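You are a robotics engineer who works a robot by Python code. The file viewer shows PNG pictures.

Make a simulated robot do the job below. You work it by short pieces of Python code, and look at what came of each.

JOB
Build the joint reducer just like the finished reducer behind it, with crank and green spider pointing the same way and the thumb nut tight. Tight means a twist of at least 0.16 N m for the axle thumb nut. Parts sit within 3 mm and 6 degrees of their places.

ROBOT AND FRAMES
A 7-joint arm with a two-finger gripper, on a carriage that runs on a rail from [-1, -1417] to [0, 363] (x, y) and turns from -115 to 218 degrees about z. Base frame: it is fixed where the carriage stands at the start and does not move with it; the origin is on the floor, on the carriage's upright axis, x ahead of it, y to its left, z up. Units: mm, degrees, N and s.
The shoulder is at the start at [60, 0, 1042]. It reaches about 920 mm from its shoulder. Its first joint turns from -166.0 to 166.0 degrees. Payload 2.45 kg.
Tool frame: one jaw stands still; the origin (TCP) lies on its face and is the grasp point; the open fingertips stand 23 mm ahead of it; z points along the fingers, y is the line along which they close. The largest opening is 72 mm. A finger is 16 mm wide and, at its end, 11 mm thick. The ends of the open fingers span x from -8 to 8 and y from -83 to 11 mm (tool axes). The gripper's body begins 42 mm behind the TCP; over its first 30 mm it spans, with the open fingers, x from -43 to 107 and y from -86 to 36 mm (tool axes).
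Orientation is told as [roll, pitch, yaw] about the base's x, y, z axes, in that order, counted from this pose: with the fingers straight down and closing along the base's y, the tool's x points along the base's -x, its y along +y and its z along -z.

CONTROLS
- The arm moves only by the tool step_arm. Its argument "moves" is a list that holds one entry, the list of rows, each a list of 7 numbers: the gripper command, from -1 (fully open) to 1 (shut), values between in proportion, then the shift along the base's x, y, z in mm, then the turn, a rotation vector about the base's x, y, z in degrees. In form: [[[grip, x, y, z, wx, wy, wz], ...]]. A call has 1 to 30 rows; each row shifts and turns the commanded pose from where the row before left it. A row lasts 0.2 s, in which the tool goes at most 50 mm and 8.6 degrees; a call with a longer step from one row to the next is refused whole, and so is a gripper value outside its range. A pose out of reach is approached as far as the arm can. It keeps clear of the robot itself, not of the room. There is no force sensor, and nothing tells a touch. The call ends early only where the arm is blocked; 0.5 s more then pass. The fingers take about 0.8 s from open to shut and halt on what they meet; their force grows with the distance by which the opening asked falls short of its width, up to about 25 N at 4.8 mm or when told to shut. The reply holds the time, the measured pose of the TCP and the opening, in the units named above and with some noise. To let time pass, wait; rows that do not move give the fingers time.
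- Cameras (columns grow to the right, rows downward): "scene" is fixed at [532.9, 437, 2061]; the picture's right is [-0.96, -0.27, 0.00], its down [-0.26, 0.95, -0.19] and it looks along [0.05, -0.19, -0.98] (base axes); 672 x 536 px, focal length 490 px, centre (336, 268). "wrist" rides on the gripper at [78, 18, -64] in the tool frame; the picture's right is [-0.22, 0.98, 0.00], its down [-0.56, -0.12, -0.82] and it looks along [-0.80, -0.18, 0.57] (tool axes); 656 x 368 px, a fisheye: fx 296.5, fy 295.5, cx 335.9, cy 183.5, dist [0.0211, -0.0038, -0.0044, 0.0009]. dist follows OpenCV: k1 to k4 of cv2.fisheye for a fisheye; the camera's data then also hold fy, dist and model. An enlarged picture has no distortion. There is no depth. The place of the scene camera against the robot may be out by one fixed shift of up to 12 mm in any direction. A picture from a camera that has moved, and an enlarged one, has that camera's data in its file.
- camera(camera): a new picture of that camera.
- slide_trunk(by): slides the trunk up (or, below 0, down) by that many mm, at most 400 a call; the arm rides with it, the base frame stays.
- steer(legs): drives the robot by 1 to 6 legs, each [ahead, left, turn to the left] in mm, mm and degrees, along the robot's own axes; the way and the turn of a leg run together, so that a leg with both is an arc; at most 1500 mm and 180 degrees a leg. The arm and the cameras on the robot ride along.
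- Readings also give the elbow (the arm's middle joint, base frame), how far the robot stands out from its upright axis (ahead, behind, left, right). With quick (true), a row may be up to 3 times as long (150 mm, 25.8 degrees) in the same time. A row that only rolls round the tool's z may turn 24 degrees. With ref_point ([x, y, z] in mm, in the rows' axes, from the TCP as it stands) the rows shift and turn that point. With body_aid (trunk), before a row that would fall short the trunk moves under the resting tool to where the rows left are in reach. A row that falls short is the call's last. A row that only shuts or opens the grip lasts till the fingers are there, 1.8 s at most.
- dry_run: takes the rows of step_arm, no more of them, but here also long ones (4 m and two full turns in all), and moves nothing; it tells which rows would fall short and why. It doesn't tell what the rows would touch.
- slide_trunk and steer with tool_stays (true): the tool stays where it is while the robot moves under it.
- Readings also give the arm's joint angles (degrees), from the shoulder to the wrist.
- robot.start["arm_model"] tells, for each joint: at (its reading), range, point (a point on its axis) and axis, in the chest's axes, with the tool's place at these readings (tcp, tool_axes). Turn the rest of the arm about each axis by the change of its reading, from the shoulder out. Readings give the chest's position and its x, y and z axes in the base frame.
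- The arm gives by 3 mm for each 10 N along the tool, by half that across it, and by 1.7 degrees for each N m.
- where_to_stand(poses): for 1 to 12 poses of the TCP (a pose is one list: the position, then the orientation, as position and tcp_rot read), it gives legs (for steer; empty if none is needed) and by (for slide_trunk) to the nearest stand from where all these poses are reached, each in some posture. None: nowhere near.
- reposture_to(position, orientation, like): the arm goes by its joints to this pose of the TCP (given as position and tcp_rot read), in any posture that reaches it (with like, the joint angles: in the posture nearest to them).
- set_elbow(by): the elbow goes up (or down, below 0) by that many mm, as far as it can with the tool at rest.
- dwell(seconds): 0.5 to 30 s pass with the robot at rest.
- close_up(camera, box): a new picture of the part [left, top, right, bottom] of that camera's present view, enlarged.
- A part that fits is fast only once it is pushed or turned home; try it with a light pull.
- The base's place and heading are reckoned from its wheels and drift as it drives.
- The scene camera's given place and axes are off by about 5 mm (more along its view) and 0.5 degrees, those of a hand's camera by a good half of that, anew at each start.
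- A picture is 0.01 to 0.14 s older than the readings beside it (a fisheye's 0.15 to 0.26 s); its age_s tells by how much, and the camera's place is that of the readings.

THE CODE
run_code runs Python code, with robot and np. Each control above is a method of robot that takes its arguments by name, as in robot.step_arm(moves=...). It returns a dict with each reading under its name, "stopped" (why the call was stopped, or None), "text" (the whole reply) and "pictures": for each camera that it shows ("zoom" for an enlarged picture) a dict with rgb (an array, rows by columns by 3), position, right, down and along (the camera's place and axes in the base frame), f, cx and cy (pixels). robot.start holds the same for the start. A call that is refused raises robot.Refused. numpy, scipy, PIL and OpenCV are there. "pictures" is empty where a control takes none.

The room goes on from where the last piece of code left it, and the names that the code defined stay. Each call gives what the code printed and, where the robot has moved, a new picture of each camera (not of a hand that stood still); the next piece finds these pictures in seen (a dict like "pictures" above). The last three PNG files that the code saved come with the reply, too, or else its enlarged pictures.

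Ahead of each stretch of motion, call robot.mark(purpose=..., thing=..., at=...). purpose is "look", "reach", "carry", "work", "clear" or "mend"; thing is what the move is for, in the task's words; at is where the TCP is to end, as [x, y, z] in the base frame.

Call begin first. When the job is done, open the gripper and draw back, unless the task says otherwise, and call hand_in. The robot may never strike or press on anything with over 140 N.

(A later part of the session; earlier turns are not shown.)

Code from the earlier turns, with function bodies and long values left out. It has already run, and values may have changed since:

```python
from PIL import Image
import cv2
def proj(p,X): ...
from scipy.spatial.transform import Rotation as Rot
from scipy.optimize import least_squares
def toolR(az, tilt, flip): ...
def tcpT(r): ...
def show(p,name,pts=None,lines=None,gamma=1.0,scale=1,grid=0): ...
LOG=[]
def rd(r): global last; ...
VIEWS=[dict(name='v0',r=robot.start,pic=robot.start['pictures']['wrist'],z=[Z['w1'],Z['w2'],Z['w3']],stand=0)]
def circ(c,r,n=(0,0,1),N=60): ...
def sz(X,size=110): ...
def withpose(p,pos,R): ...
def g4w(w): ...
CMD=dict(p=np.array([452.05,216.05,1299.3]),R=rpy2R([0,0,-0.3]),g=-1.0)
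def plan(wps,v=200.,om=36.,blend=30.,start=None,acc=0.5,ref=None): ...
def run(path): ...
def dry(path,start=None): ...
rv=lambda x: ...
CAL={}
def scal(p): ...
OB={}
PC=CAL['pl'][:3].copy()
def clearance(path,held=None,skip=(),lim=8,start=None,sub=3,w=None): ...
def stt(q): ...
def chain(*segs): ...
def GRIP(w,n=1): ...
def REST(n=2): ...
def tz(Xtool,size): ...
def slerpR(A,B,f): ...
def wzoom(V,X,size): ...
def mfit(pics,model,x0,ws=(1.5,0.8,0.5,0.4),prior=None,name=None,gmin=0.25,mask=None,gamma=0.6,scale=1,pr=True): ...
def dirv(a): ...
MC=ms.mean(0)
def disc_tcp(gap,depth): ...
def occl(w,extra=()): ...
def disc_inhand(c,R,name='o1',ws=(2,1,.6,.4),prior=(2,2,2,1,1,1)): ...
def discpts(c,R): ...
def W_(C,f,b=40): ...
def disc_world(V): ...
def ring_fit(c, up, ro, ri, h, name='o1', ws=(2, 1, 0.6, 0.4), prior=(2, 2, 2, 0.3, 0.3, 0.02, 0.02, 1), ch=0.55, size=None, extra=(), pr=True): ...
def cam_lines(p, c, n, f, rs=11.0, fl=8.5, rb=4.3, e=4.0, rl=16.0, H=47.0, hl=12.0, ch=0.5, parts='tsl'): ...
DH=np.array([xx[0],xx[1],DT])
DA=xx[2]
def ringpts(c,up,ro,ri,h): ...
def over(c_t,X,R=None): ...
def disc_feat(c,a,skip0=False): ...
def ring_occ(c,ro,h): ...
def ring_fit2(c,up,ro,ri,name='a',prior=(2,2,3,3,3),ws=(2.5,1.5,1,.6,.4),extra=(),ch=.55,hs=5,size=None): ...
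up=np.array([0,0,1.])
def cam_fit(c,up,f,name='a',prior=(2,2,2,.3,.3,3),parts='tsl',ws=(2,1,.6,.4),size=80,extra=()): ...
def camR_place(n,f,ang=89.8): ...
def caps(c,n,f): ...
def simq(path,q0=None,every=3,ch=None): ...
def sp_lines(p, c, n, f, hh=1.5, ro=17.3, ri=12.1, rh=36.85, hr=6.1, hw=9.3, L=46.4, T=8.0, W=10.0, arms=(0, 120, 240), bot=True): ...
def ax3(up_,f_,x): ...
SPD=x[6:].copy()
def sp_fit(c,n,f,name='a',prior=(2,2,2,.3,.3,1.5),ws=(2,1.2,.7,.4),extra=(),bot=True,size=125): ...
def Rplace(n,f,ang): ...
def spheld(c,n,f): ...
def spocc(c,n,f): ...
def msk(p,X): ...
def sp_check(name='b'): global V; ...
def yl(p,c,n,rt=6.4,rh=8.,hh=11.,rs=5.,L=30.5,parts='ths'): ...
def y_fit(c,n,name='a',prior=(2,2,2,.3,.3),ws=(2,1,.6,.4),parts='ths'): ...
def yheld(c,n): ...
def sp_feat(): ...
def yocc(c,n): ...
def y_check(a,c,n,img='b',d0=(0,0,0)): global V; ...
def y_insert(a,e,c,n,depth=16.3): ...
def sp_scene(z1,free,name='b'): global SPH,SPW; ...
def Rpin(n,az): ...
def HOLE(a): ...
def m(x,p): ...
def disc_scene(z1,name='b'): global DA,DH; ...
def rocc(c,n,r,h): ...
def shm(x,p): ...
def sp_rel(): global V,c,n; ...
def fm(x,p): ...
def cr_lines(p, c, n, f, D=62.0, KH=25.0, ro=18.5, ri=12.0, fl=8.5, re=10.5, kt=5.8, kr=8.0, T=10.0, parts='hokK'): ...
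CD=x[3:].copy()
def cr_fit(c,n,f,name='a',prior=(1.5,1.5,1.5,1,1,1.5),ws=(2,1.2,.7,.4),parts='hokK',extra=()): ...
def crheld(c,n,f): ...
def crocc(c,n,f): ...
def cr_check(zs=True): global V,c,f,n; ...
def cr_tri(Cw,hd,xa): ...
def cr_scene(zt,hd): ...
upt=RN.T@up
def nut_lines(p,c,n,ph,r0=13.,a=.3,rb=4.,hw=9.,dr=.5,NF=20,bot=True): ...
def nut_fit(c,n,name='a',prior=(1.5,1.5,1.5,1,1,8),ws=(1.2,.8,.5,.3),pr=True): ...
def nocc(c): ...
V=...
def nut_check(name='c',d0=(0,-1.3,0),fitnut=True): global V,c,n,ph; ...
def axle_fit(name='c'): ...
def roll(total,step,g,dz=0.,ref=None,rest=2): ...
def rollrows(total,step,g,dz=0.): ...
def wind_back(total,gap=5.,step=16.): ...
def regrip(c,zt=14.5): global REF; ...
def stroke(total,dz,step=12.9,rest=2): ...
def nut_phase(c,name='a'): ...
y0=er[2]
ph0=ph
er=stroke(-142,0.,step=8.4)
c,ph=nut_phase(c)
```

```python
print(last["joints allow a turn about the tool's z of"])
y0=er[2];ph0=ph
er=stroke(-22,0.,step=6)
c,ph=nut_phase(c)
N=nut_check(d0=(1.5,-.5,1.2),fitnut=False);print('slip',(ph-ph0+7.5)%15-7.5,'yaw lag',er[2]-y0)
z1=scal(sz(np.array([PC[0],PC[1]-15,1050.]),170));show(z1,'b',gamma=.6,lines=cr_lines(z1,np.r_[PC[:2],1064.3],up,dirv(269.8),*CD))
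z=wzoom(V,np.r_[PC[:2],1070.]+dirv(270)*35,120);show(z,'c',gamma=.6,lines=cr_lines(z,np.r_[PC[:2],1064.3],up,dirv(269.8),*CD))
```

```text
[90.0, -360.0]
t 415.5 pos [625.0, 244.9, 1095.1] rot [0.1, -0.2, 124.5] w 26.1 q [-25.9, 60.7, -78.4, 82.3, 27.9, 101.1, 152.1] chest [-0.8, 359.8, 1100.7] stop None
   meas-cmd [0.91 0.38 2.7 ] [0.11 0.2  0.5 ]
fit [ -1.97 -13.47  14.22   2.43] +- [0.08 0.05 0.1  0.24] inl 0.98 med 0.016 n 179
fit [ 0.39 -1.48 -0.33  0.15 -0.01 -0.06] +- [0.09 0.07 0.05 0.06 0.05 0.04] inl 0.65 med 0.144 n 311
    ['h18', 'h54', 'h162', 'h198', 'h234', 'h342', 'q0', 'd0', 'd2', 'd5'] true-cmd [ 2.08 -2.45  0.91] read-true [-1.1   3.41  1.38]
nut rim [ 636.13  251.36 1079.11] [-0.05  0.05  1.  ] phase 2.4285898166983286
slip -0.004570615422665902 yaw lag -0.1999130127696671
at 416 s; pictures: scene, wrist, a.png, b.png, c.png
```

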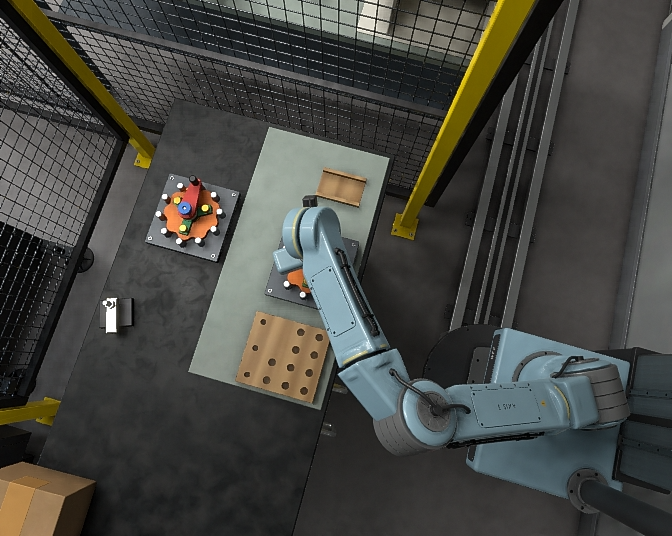

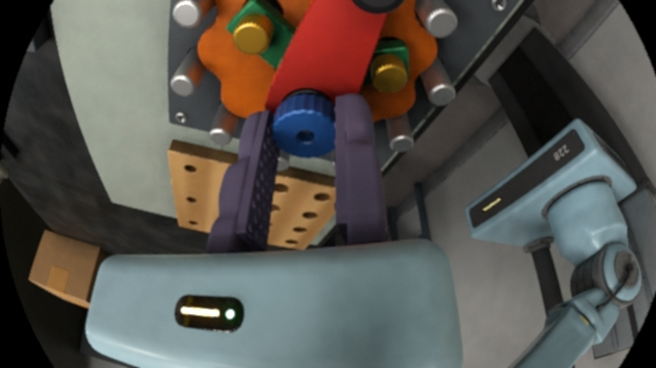

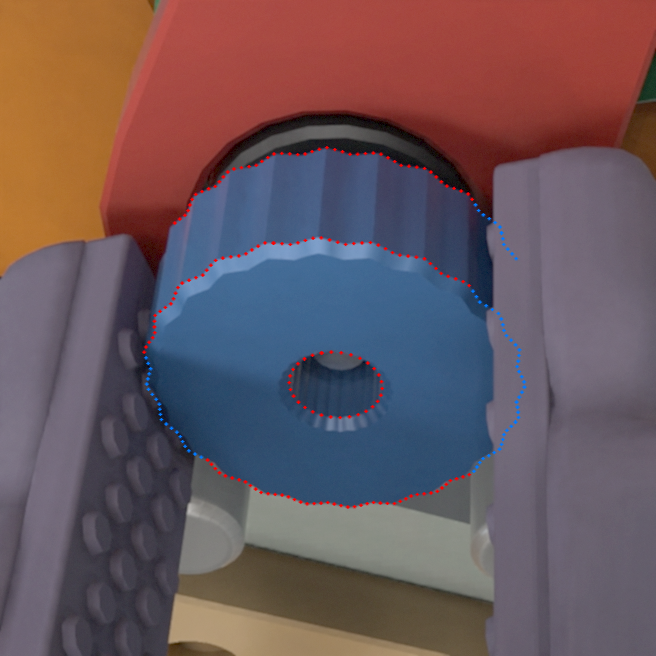

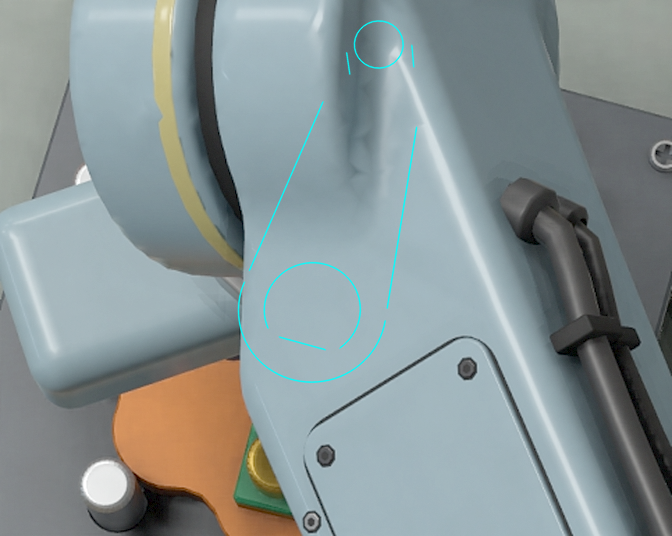

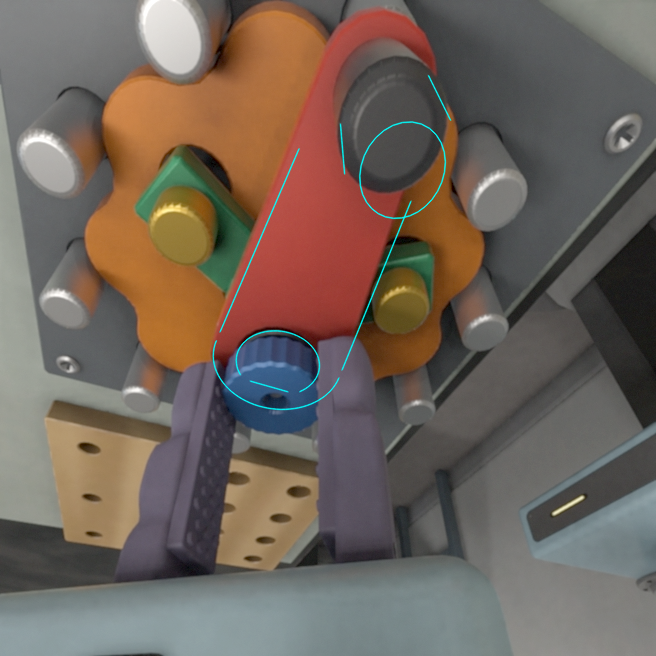

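```python
REF=np.array([c[0]+1.2,-12.9,0])
wind_back(300)
c=np.array([-1.8,-18.4,14.8]);c,n,ph=nut_fit(c,upt,name='b',ws=(3,2,1.2,.8,.5,.3),prior=(2,2,2,.3,.3,8));print('open phase',ph)
V=locate6(held=nocc(c),extra=dict(**disc_feat(DH,DA,True)),skip=('s0','s1','s2','s3','dh0','dh1','dh2'),ws=(3,2,1,.6,.4),rp=.12,d0=(1,-1,1.5));print(V['p']+V['R']@c)
z=wzoom(V,np.r_[PC[:2],1070.]+dirv(270)*35,120);show(z,'c',gamma=.6,lines=cr_lines(z,np.r_[PC[:2],1064.3],up,dirv(269.8),*CD))
```

```text
t 417.3 pos [620.5, 241.7, 1096.9] rot [0.1, -0.2, 124.5] w 37.9 q [-26.0, 60.4, -78.5, 83.1, 27.8, 100.7, 151.6] chest [-1.0, 360.0, 1100.7] stop None
   rows 3 meas-cmd [ 0.56 -0.02  4.5 ] [0.11 0.2  0.5 ]
t 422.4 pos [618.7, 258.0, 1095.0] rot [0.0, 0.0, 64.6] w 37.9 q [12.8, 35.7, 4.9, 84.6, -22.8, 70.2, -91.5] chest [0.8, 361.0, 1098.9] stop None
   meas-cmd [ 0.78 -1.52  2.6 ] [0.  0.  0.6]
fit [ -2.06 -18.17  14.66   0.24   0.2    2.49] +- [0.09 0.04 0.1  0.13 0.14 0.21] inl 0.99 med 0.021 n 251
open phase 2.4907170427285457
fit [-0.57  0.45 -0.34 -0.03 -0.08  0.09] +- [0.08 0.1  0.09 0.07 0.06 0.04] inl 0.84 med 0.072 n 204
    ['h54', 'h126', 'h162', 'h342', 'd1', 'd2'] true-cmd [ 0.55 -1.97  1.28] read-true [0.3  1.02 1.16]
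[ 635.81  251.61 1079.08]
at 422 s; pictures: scene, wrist, b.png, c.png
```

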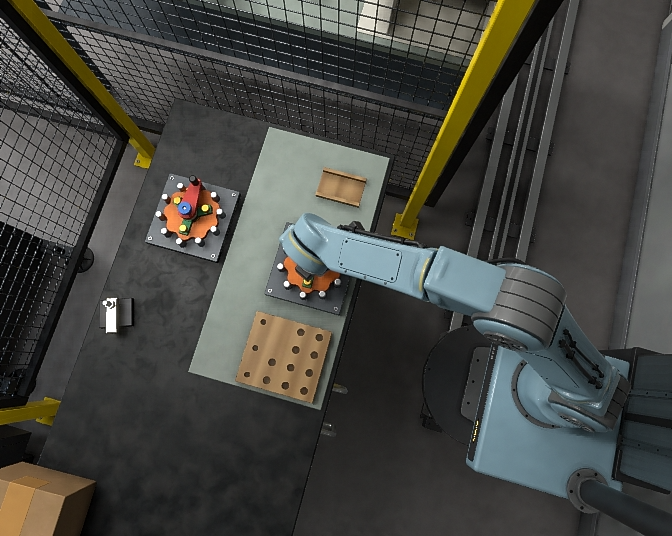

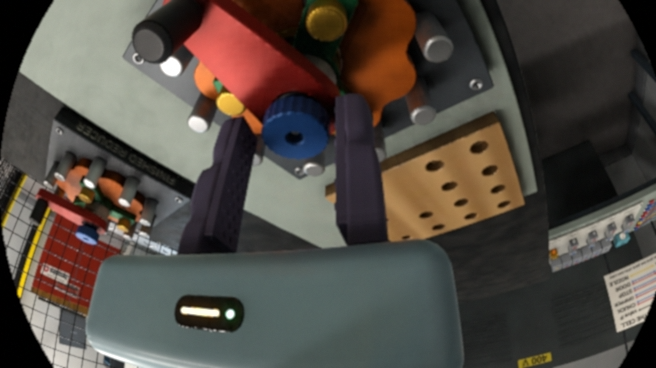

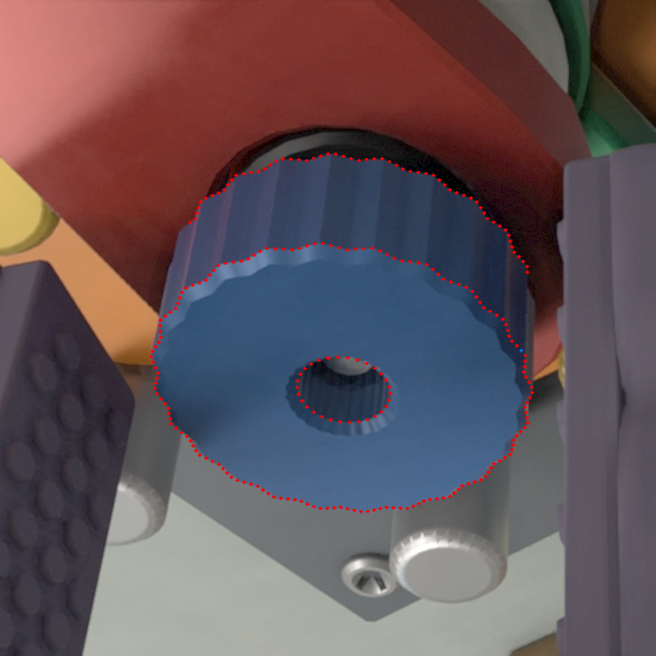

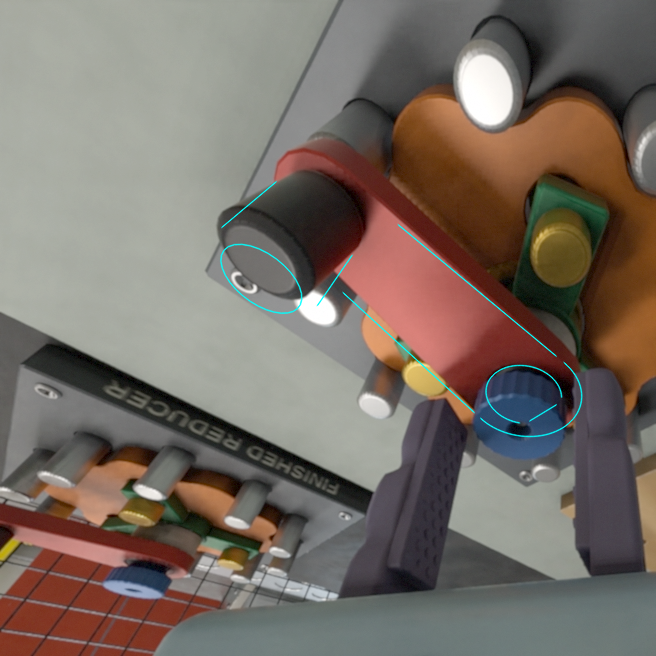

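```python
regrip(c,zt=14.4)
c,n,ph0=nut_fit(np.array([-1.4,-13.4,14.4]),upt,name='b',prior=(1.5,1.5,1.5,.3,.3,8));print(c,ph0)
REF=np.array([c[0]+1.2,-12.9,0])
y0=np.degrees(Rot.from_matrix(tcpT(last)[1]@CMD['R'].T).as_rotvec())[2]
er=stroke(-82,-.1,step=8.4)
c,ph=nut_phase(c)
N=nut_check(d0=(.5,0,1.2),fitnut=False);print('slip',(ph-ph0+7.5)%15-7.5,'yaw lag',er[2]-y0)
```

```text
t 424.0 pos [623.0, 258.1, 1094.4] rot [-0.1, 0.0, 64.5] w 25.9 q [12.8, 36.3, 4.8, 83.5, -23.0, 70.9, -91.7] chest [0.9, 360.9, 1098.9] stop None
   rows 4 meas-cmd [0.46 0.09 2.26] [-0.04 -0.09  0.5 ]
fit [ -1.36 -13.42  14.38   0.2    0.12   2.58] +- [0.11 0.06 0.13 0.13 0.16 0.25] inl 0.99 med 0.016 n 178
[ -1.36 -13.42  14.38] 2.579515280682851
t 426.7 pos [638.3, 264.6, 1094.6] rot [0.0, 0.2, -17.2] w 25.1 q [-0.9, 39.3, -16.6, 79.5, -9.0, 74.3, -21.4] chest [1.3, 359.4, 1101.1] stop None
   meas-cmd [ 0.26 -0.22  2.56] [0.06 0.19 0.8 ]
fit [ -1.28 -13.32  14.5    7.39] +- [0.12 0.07 0.14 0.51] inl 0.83 med 0.101 n 163
fit [ 0.14  1.03  0.81 -0.    0.    0.22] +- [0.07 0.05 0.04 0.03 0.06 0.02] inl 0.77 med 0.089 n 273
    ['h18', 'h54', 'h90', 'h198', 'h234', 'q0', 'q1', 'd0', 'd3'] true-cmd [0.53 0.07 2.17] read-true [-0.14 -0.09  0.35]
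nut rim [ 635.85  251.79 1079.7 ] [-0. -0.  1.] phase 7.385192136444092
slip 4.8056768557612415 yaw lag 0.2999993146056974
at 427 s; pictures: scene, wrist, b.png, a.png
```

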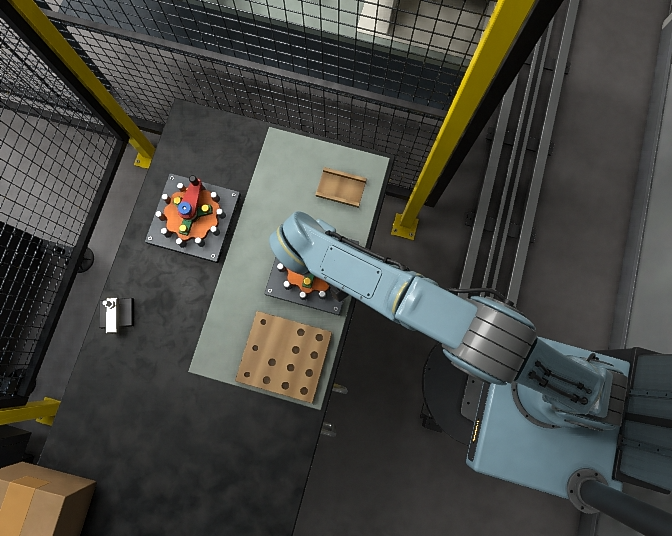

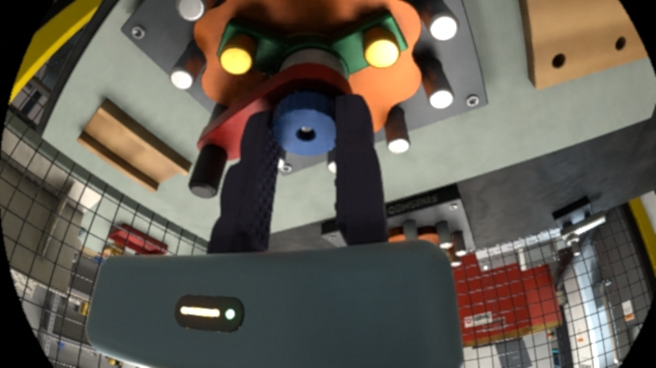

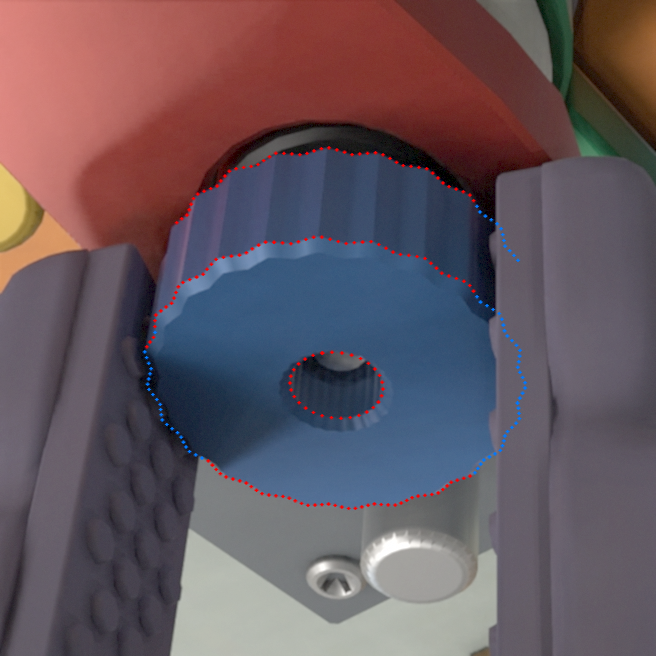

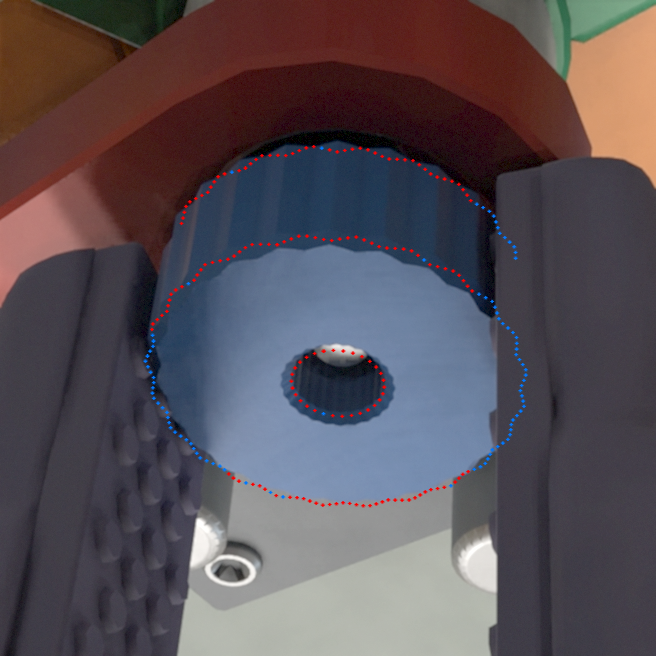

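```python
c,ph=nut_phase(np.array([-.6,-13.25,14.6]),name='a');print(c,ph)
c2,n2,ph2=nut_fit(c,upt,name='b',ws=(.6,.5,.4,.3),prior=(1,1,1,.3,.3,8));print(c2,ph2)
N=nut_check(d0=(.5,.7,1.8),fitnut=False)
print([(l['t'],l['width'],l['tcp_rot'][2]) for l in LOG[-22:]])
```

```text
fit [ -0.6  -13.14  14.37   3.07] +- [0.1  0.06 0.12 0.4 ] inl 0.86 med 0.079 n 170
[ -0.6  -13.14  14.37] 3.0720900538298013
fit [ -0.96 -13.19  14.63   0.16  -0.07  14.8 ] +- [0.11 0.06 0.14 0.14 0.17 0.26] inl 1.00 med 0.023 n 171
[ -0.96 -13.19  14.63] 14.799489435168024
fit [ 0.17  0.33  0.2  -0.01  0.01  0.2 ] +- [0.07 0.05 0.05 0.03 0.06 0.02] inl 0.79 med 0.110 n 274
    ['h18', 'h54', 'h90', 'h198', 'h234', 'q0', 'q1', 'd0', 'd3'] true-cmd [0.56 0.07 2.15] read-true [-0.17 -0.08  0.36]
nut rim [ 635.28  252.16 1079.82] [-0. -0.  1.] phase 3.0720900538298013
[(357.3, 25.0, -27.9), (362.6, 25.0, 147.2), (364.3, 38.4, 147.2), (369.7, 38.4, 122.2), (371.3, 25.7, 122.2), (377.2, 25.1, 147.1), (378.3, 38.3, 147.1), (383.8, 38.3, 122.6), (385.4, 25.4, 122.7), (390.1, 25.4, -42.3), (395.0, 25.4, 147.1), (396.2, 37.5, 147.1), (401.7, 37.5, 122.4), (403.3, 26.1, 122.3), (406.8, 26.1, 25.5), (409.9, 26.1, -71.6), (414.0, 26.1, 146.7), (415.5, 26.1, 124.5), (417.3, 37.9, 124.5), (422.4, 37.9, 64.6), (424.0, 25.9, 64.5), (426.7, 25.1, -17.2)]
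at 427 s; pictures: a.png, b.png
```

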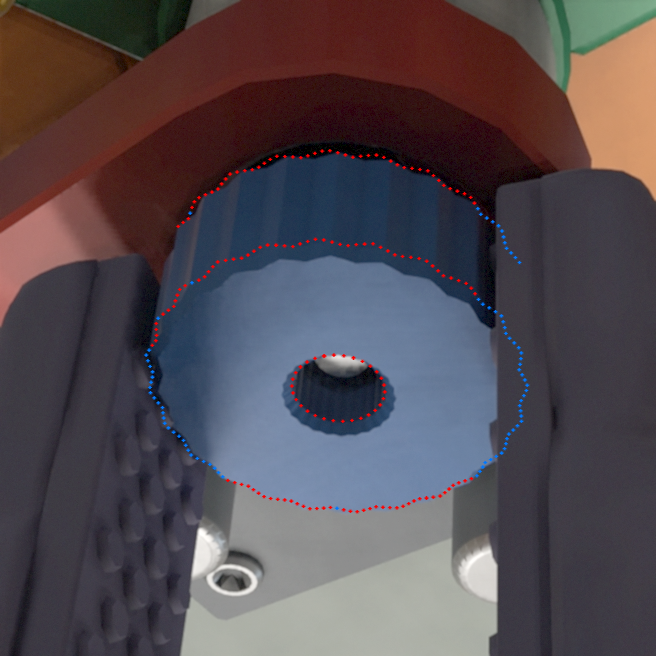

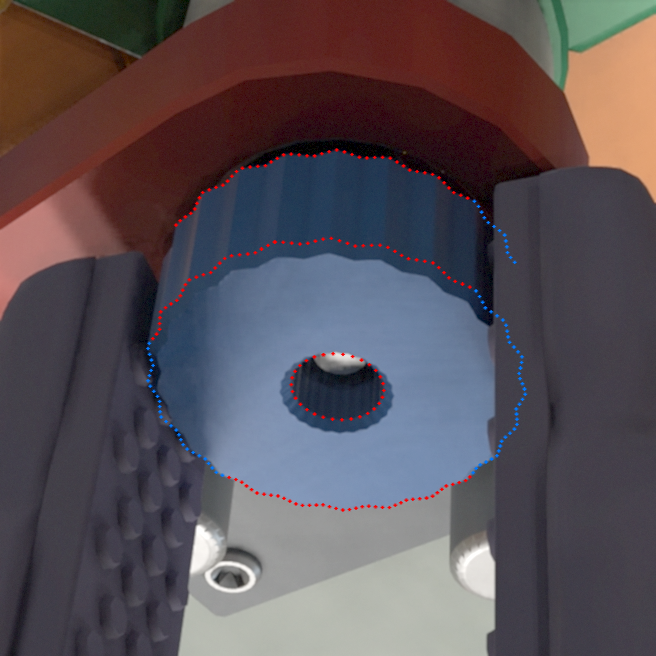

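```python
c,ph0=c2.copy(),ph2;y0=er[2]
REF=np.array([c[0]+1.2,-12.8,0])
er=stroke(-22,0.,step=4,rest=1)
c,n,ph=nut_fit(c,upt,name='a',ws=(.8,.6,.4,.3),prior=(1,1,1,.3,.3,8));print(c,ph)
N=nut_check(d0=(.5,.7,1.8),fitnut=False);print('slip',(ph-ph0)%15,'yaw err',er[2],'true yaw err',np.degrees(Rot.from_matrix(V['R']@CMD['R'].T).as_rotvec())[2])
```

```text
t 428.4 pos [642.7, 263.1, 1094.6] rot [0.0, 0.1, -39.1] w 26.2 q [-3.7, 40.6, -22.1, 78.4, -5.3, 75.6, -3.2] chest [1.5, 359.5, 1101.1] stop None
   meas-cmd [0.43 0.73 2.56] [0.06 0.08 0.9 ]
fit [ -1.17 -13.45  14.5    0.21  -0.08   9.61] +- [0.11 0.05 0.13 0.14 0.17 0.26] inl 0.98 med 0.024 n 181
[ -1.17 -13.45  14.5 ] 9.611353981662631
fit [ 1.29  1.05 -0.24 -0.18  0.23  0.61] +- [0.1  0.08 0.06 0.07 0.06 0.05] inl 0.60 med 0.140 n 270
    ['h18', 'h54', 'h198', 'h234', 'd0', 'd2', 'd3', 'd5'] true-cmd [1.48 1.43 1.74] read-true [-1.5  -0.18  0.81]
nut rim [ 636.22  252.54 1079.31] [0. 0. 1.] phase 9.611353981662631
slip 9.811864546494608 yaw err 0.8999997715349664 true yaw err 1.589970370290018
at 428 s; pictures: scene, wrist, a.png
```

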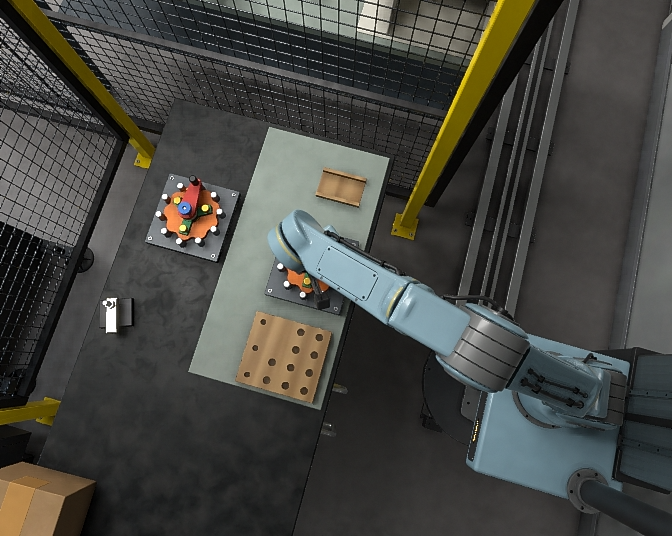

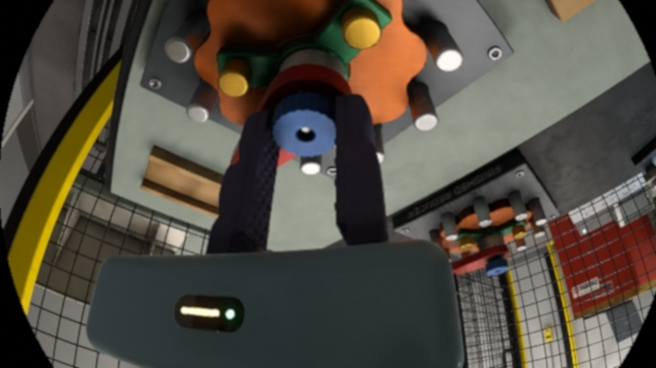

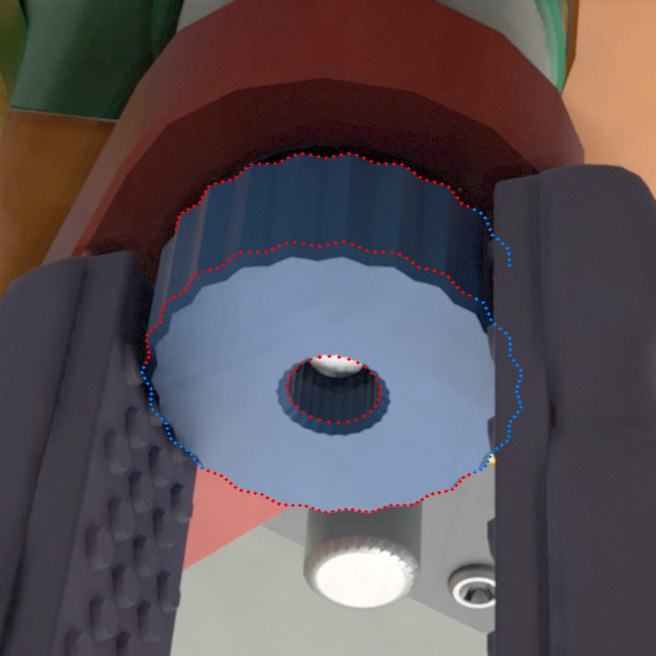

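```python
ph0=ph;yb=last['tcp_rot'][2]
REF=np.array([c[0]+1.2,-12.9,0])
er=stroke(-37,0.,step=5,rest=1)
c,n,ph=nut_fit(c,upt,name='a',ws=(.8,.6,.4,.3),prior=(1,1,1,.3,.3,8));print(c,ph)
print('hand turned',yb-last['tcp_rot'][2],'slip mod 15',(ph-ph0)%15,'yaw err',er[2])
IM0=[robot.camera(camera='wrist')['pictures']['wrist']['rgb'].astype(np.float32) for _ in range(4)]
```

```text
t 430.6 pos [647.6, 257.2, 1096.0] rot [0.2, 0.0, -76.3] w 25.7 q [-8.2, 43.0, -31.8, 77.1, 1.1, 78.2, 27.7] chest [1.5, 359.6, 1101.1] stop None
   meas-cmd [1.08 1.82 3.96] [ 0.05 -0.19  0.7 ]
fit [ -2.06 -13.43  14.66   0.08  -0.09   2.82] +- [0.11 0.06 0.14 0.14 0.17 0.26] inl 0.97 med 0.022 n 174
[ -2.06 -13.43  14.66] 2.8156866153463995
hand turned 37.199999999999996 slip mod 15 8.204332633683768 yaw err 0.6999992892222686
at 431 s; pictures: scene, wrist, a.png
```

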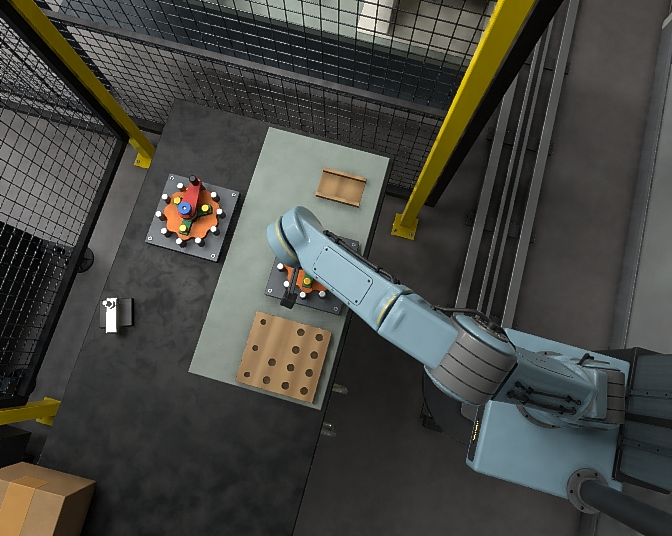

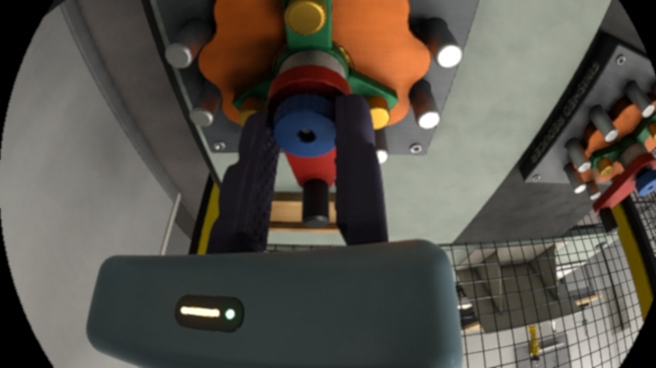

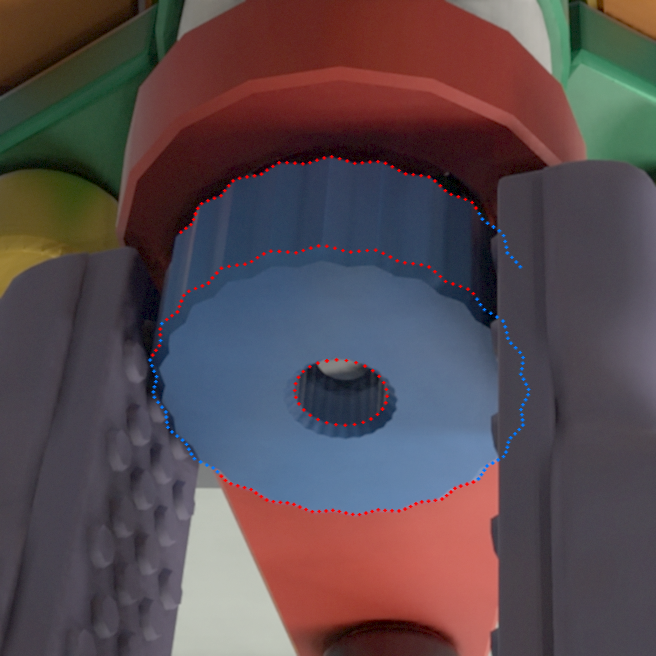

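```python
robot.mark(purpose='clear',thing='blue thumb nut',at=[float(v) for v in CMD['p']+[0,0,40]])
rb=last
run(chain(GRIP(38),REST(2)))
IM1=[robot.camera(camera='wrist')['pictures']['wrist']['rgb'].astype(np.float32) for _ in range(4)]
A=np.mean(IM0,0).mean(2);B=np.mean(IM1,0).mean(2)
A8=np.clip(A,0,255).astype(np.uint8);B8=np.clip(B*A.mean()/B.mean(),0,255).astype(np.uint8)
m=np.zeros_like(A8);m[5:363,40:620]=255;m[85:,190:400]=0;m[232:,75:475]=0
p0_=cv2.goodFeaturesToTrack(A8,400,.01,5,mask=m);p1_,st_,er_=cv2.calcOpticalFlowPyrLK(A8,B8,p0_,None,winSize=(15,15),maxLevel=2)
ok=st_[:,0]==1;K=np.array([[296.5,0,335.9],[0,295.5,183.5],[0,0,1]]);D=np.array([0.0211,-0.0038,-0.0044,0.0009])
def rays(p):
    u=cv2.fisheye.undistortPoints(p.astype(np.float64),K,D)[:,0];d=np.c_[u,np.ones(len(u))];return (d/np.linalg.norm(d,axis=1)[:,None])@CAL['MR'].T@CMD['R'].T
d0_,d1_=rays(p0_[ok]),rays(p1_[ok]);camp=CMD['p']+CMD['R']@CAL['MT']
dep=np.where(d0_[:,2]<-.25,(1015-camp[2])/np.minimum(d0_[:,2],-.25),900.)
def res(x):
    X=d0_*dep[:,None]-x[3:];X=X@rv(x[:3]);return ((X/np.linalg.norm(X,axis=1)[:,None]-d1_)*296).ravel()
s_=least_squares(res,np.zeros(6),loss='soft_l1',f_scale=.15);print(ok.sum(),'camera turn',s_.x[:3],'shift',s_.x[3:],np.median(np.abs(s_.fun)))
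print('twist N m',-s_.x[2]/1.7, rb['tcp_rot'],last['tcp_rot'],rb['joint angles'],last['joint angles'])
c,n,ph2=nut_fit(c,upt,name='a',ws=(2,1.2,.8,.5,.3),prior=(2,2,2,.3,.3,8));print(c,ph,ph2)
```

```text
t 431.6 pos [648.0, 257.1, 1096.0] rot [0.2, 0.1, -76.4] w 37.6 q [-8.1, 43.0, -31.8, 77.1, 1.3, 78.2, 27.8] chest [1.6, 359.6, 1101.1] stop None
   rows 3 meas-cmd [1.48 1.72 3.96] [ 0.14 -0.17  0.6 ]
386 camera turn [ 0.16 -0.13 -0.66] shift [ 1.23 -0.5   0.15] 0.07264660651489319
twist N m 0.39005629605964753 [0.2, 0.0, -76.3] [0.2, 0.1, -76.4] [-8.2, 43.0, -31.8, 77.1, 1.1, 78.2, 27.7] [-8.1, 43.0, -31.8, 77.1, 1.3, 78.2, 27.8]
fit [ -2.04 -13.75  14.76   0.25  -0.07   3.67] +- [0.11 0.06 0.13 0.14 0.16 0.24] inl 0.98 med 0.024 n 202
[ -2.04 -13.75  14.76] 2.8156866153463995 3.673128590986592
at 432 s; pictures: scene, wrist, a.png
```

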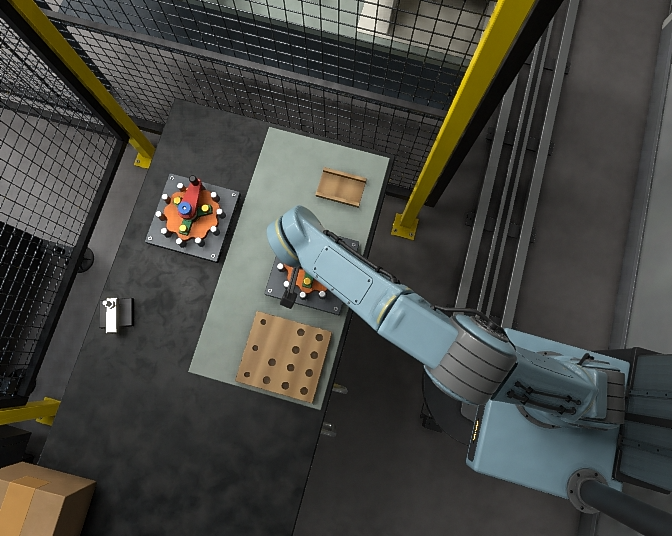

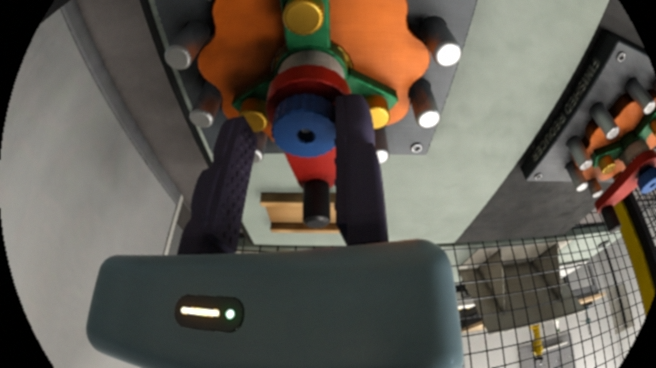

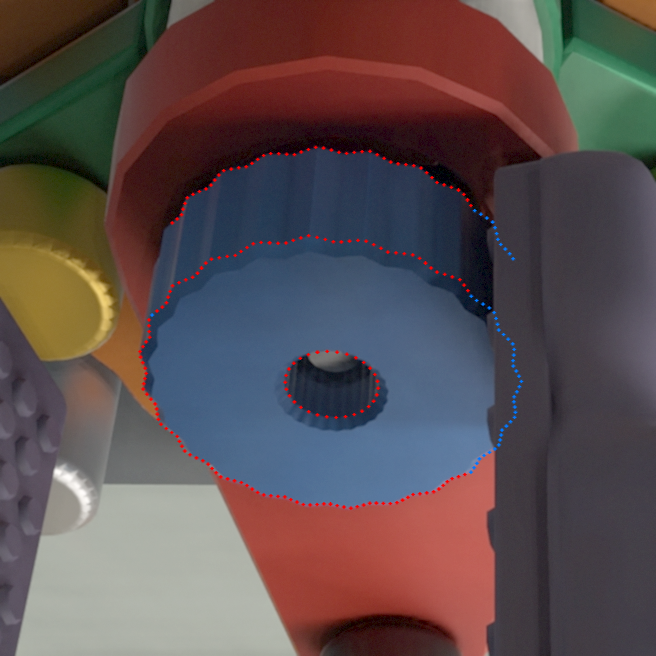

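```python
OB['nutin']=('c',PC[:2].copy(),13.7,1069.,1080.)
p0=CMD['p'].copy();R0_=CMD['R'];ey=R0_[:,1];RE=toolR(-15,0,0);PE=np.array([510,238,1160.])
e0=(p0+ey*3+[0,0,.5],R0_,g4w(38))
path=[e0]+plan([(p0+ey*3.5+[0,0,36],R0_,38,14),(np.array([590,250,1150.]),slerpR(R0_,RE,.45),55,40),(PE,RE,72)],v=130,om=36,start=stt(e0),acc=.6)
b=clearance(path,lim=12);simq(path);dry(path)
robot.mark(purpose='clear',thing='blue thumb nut',at=[float(v) for v in PE])
run(path+REST(3)(stt(path[-1])))
z1=scal(sz(np.array([PC[0],PC[1]-5,1045.]),200));show(z1,'a',gamma=.7)
z3=scal(sz(np.array([MC[0],MC[1]-5,1039.4]),200));show(z3,'b',gamma=.7)
```

```text
clear(14 rows): {'ffix-nutin': (-1.7, 0), 'ffix-camin': (2.8, 0), 'ffix-crankin': (3.2, 0), 'fmov-crankin': (4.8, 0), 'ffix-axle': (8.0, 0), 'fmov-nutin': (10.2, 2)}
[[  0  -8  44 -32  77   1  78  28   0]
 [  3  -8  41 -32  75  -2  83  25   0]
 [  6  -6  33 -28  85  -6  78   7   0]
 [  9  -4  25 -24  95  -9  74 -11   0]
 [ 12  -1  20 -21 101 -11  71 -26   0]
 [ 13  -1  20 -21 102 -12  70 -27   0]]
dry: every row is in reach
t 435.1 pos [510.8, 238.7, 1164.9] rot [-0.1, 0.0, -14.6] w 70.1 q [-0.3, 19.3, -19.5, 101.2, -12.5, 71.4, -27.3] chest [1.4, 359.4, 1101.1] stop None
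   rows 17 meas-cmd [0.8 0.7 4.9] [-0.1   0.03  0.4 ]
at 435 s; pictures: scene, wrist, a.png, b.png
```

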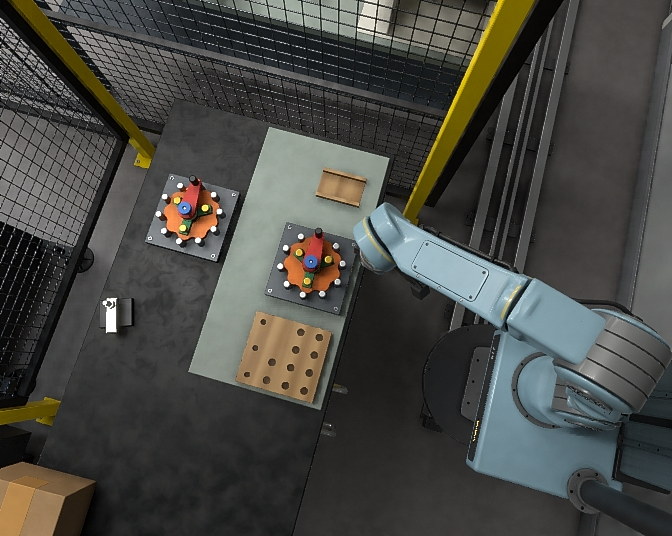

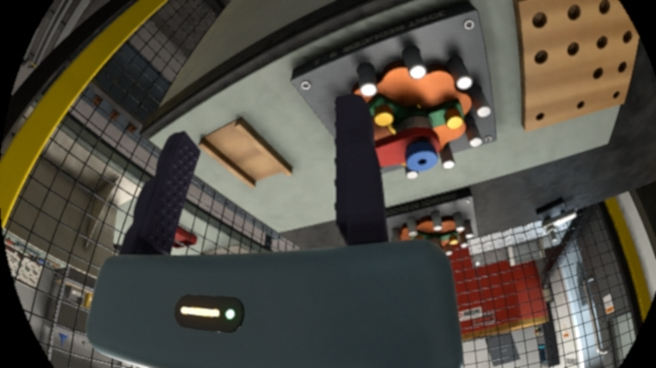

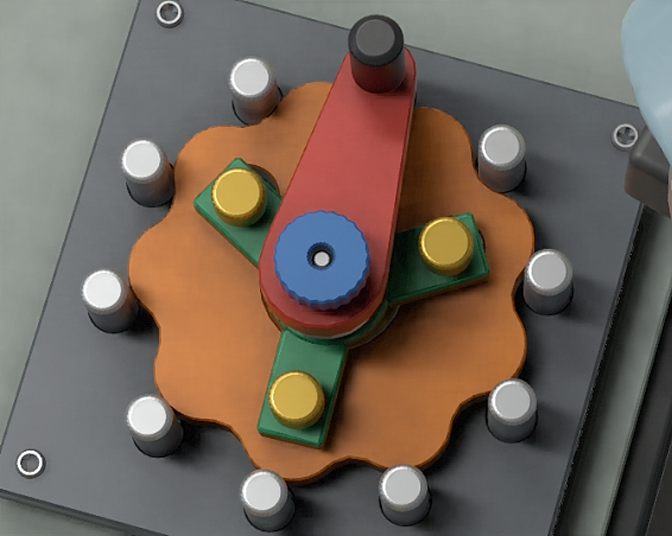

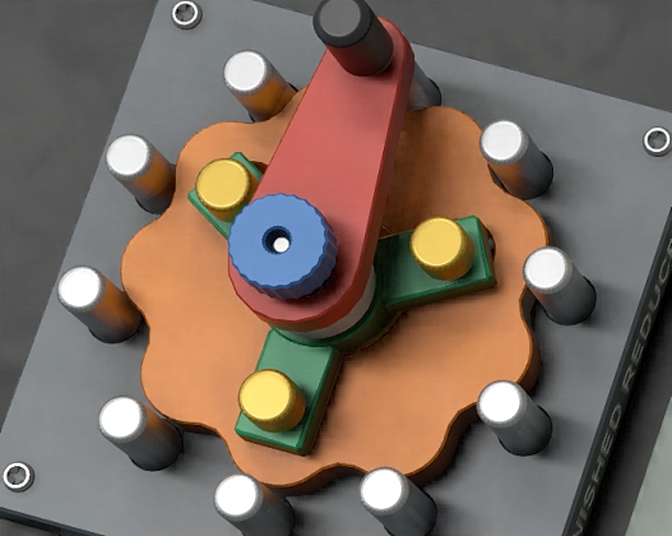

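```python
disc_scene(z1,'t');sp_scene(z1,(),name='t')
def spm(C,z,zt):
    def m(x,p):
        L=sp_lines(p,np.array([x[0],x[1],zt]),up,dirv(x[2]),*SPD[:3],36.8,5.7,9.53,47.,bot=False)
        return [l[8:] if i%4 in(1,2) else l for i,l in enumerate(L[2:]) if i%4]
    return mfit(z,m,[C[0],C[1],210.3],ws=(1.5,1,.7,.4),prior=(1,1,2))
print('ours');spm(PC,z1,1039.3);print('model');spm(MC,z3,1033.7)
def ypos(C,z,zt):
    o=[]
    for a in(90,210,330):
        X=np.r_[C[:2],zt]+dirv(a)*36.8;x=mfit(z,lambda x,p:[circ(X+np.r_[x,0],6.6,N=40)],[0,0],ws=(2,1,.6,.4),prior=(2,2),pr=False);o.append(x)
    print(np.array(o).ravel())
ypos(PC,z1,1050.6);ypos(MC,z3,1045.0)
sel=[v for v in VIEWS if 'p' in v and v['r']['t']>400];print([(v['r']['t'],v['r']['tcp_rot'][2]) for v in sel])
pics=[z1]
for t in(406.8,422.4,426.7):
    v=[v for v in sel if abs(v['r']['t']-t)<.05][-1];p=withpose(v['pic'],*v['cam']);p['V']=v;pics.append(p)
def mk(p,X):
    if 'V' not in p: return np.linalg.norm(X[:,:2]-PC[:2]-[1,-3],axis=1)<17
    v=p['V'];o=v['R'].T@(np.array(p['position'])-v['p']);cn_=v['R'].T@(np.r_[PC[:2],1079.3]-v['p'])
    return occl(v['r']['width'],nocc(cn_))(dict(position=o),(X-v['p'])@v['R'])
def cm(x,p):
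    n_,f_=ax3(up,dirv(270),x[3:6]);return cr_lines(p,x[:3],n_,f_,*CD,parts='okK')
best=None
for tl in(0,2,4):
    n0=rv(np.array([tl,0,0.]))@up;f0=rv(np.array([tl,0,0.]))@dirv(270.3)
    x=mfit(pics,lambda x,p:cr_lines(p,x[:3],*ax3(n0,f0,x[3:6]),*CD,parts='okK'),[PC[0],PC[1],1064.5,0,0,0],ws=(2,1.3,.8,.5),prior=(1,1,1.5,3,3,2),mask=mk,name='c%d'%tl)
    n_,f_=ax3(n0,f0,x[3:6]);print('hub',x[:3],'tilt',np.degrees(np.arccos(n_[2])),n_,'heading',np.degrees(np.arctan2(f_[1],f_[0]))%360,'knob foot',x[:3]+f_*62.5)
```

```text
fit [635.75 248.21 210.91] +- [0.02 0.02 0.04] inl 0.60 med 0.148 n 344
fit [636.15 251.43 211.53] +- [0.04 0.04 0.05] inl 0.46 med 0.222 n 165
ours
fit [635.82 252.02 211.05] +- [0.05 0.05 0.06] inl 0.64 med 0.155 n 75
model
fit [922.14 210.94 210.36] +- [0.05 0.05 0.07] inl 0.61 med 0.087 n 59
[-0.57 -0.27  1.26 -0.63  0.48  1.22]
[0.1  0.17 0.81 0.1  0.18 0.26]
[(406.8, 25.5), (409.9, -71.6), (414.0, 146.7), (415.5, 124.5), (422.4, 64.6), (426.7, -17.2), (426.7, -17.2), (428.4, -39.1)]
fit [ 636.94  250.85 1063.19    1.51   -4.41    0.43] +- [0.04 0.05 0.12 0.13 0.14 0.06] inl 0.58 med 0.147 n 418
hub [ 636.94  250.85 1063.19] tilt 4.6504993827063315 [ 0.03 -0.08  1.  ] heading 270.61439100138915 knob foot [ 637.61  188.54 1058.38]
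fit [ 636.86  251.13 1063.92    1.2    -3.71    0.56] +- [0.04 0.05 0.11 0.13 0.13 0.06] inl 0.56 med 0.167 n 452
hub [ 636.86  251.13 1063.92] tilt 5.830648123618701 [ 0.02 -0.1   0.99] heading 270.78753538009795 knob foot [ 637.71  188.95 1057.69]
fit [ 636.85  251.15 1063.95    1.21   -1.73    0.52] +- [0.04 0.05 0.11 0.13 0.12 0.06] inl 0.55 med 0.170 n 454
hub [ 636.85  251.15 1063.95] tilt 5.852724277094907 [ 0.02 -0.1   0.99] heading 270.783554332088 knob foot [ 637.7   188.97 1057.7 ]
at 435 s; pictures: t.png
```

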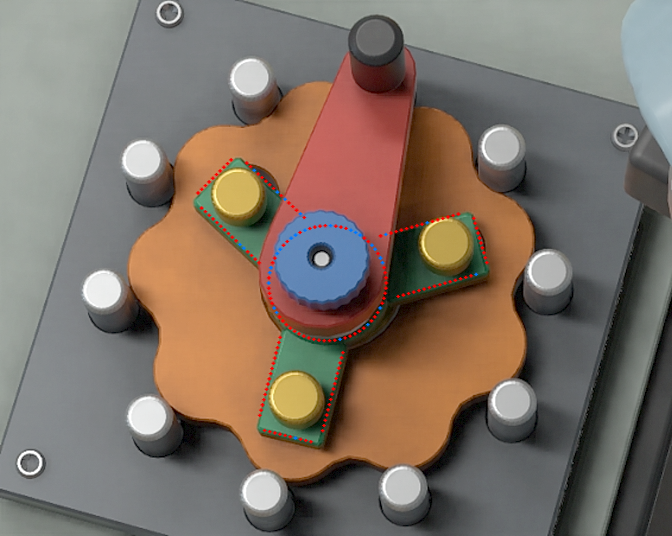

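```python
xc_,nc_,fc_=x[:3].copy(),n_.copy(),f_.copy()
T=[]
for p in pics[1:]:
    im=cv2.resize((255*(p['rgb']/255.)**.6).astype(np.uint8),None,fx=3,fy=3,interpolation=cv2.INTER_CUBIC)
    uv=proj(p,np.vstack(cr_lines(p,xc_,nc_,fc_,*CD,parts='okK')))*3
    for u in uv-.5:cv2.circle(im,(int(u[0]*16),int(u[1]*16)),20,(0,255,255),-1,cv2.LINE_AA,4)
    x0_=int(max(0,uv[:,0].min()-40));y0_=int(max(0,uv[:,1].min()-40));T.append(np.pad(im,((0,600),(0,800),(0,0)))[y0_:y0_+480,x0_:x0_+760])
Image.fromarray(np.vstack([np.hstack(T[:2]),np.hstack([T[2],T[2]*0])])).save('a.png')
zk=scal(sz(np.array([PC[0],PC[1]-32,1070.]),130));show(zk,'b',gamma=.6,lines=cr_lines(zk,xc_,nc_,fc_,*CD,parts='okK'))
OFF=np.array([.5,0,3.5]);V=locate6(extra=dict(**disc_feat(DH,DA,True)),skip=('dh0','dh1','dh2'),ws=(3,2,1,.6,.4),rp=.2)
zw=wzoom(V,np.r_[PC[:2],1060.],80);show(zw,'c',gamma=.5,lines=cr_lines(zw,xc_,nc_,fc_,*CD,parts='o'))
```

```text
fit [-0.64  0.4   0.63 -0.08  0.08  0.01] +- [0.22 0.16 0.12 0.05 0.09 0.03] inl 0.77 med 0.073 n 300
    ['h90', 'h126', 'h162', 'h198', 's0', 's1', 'd1', 'd2'] true-cmd [-0.53  0.36  4.05] read-true [ 0.54 -0.14  0.19]
at 435 s; pictures: a.png, b.png, c.png
```

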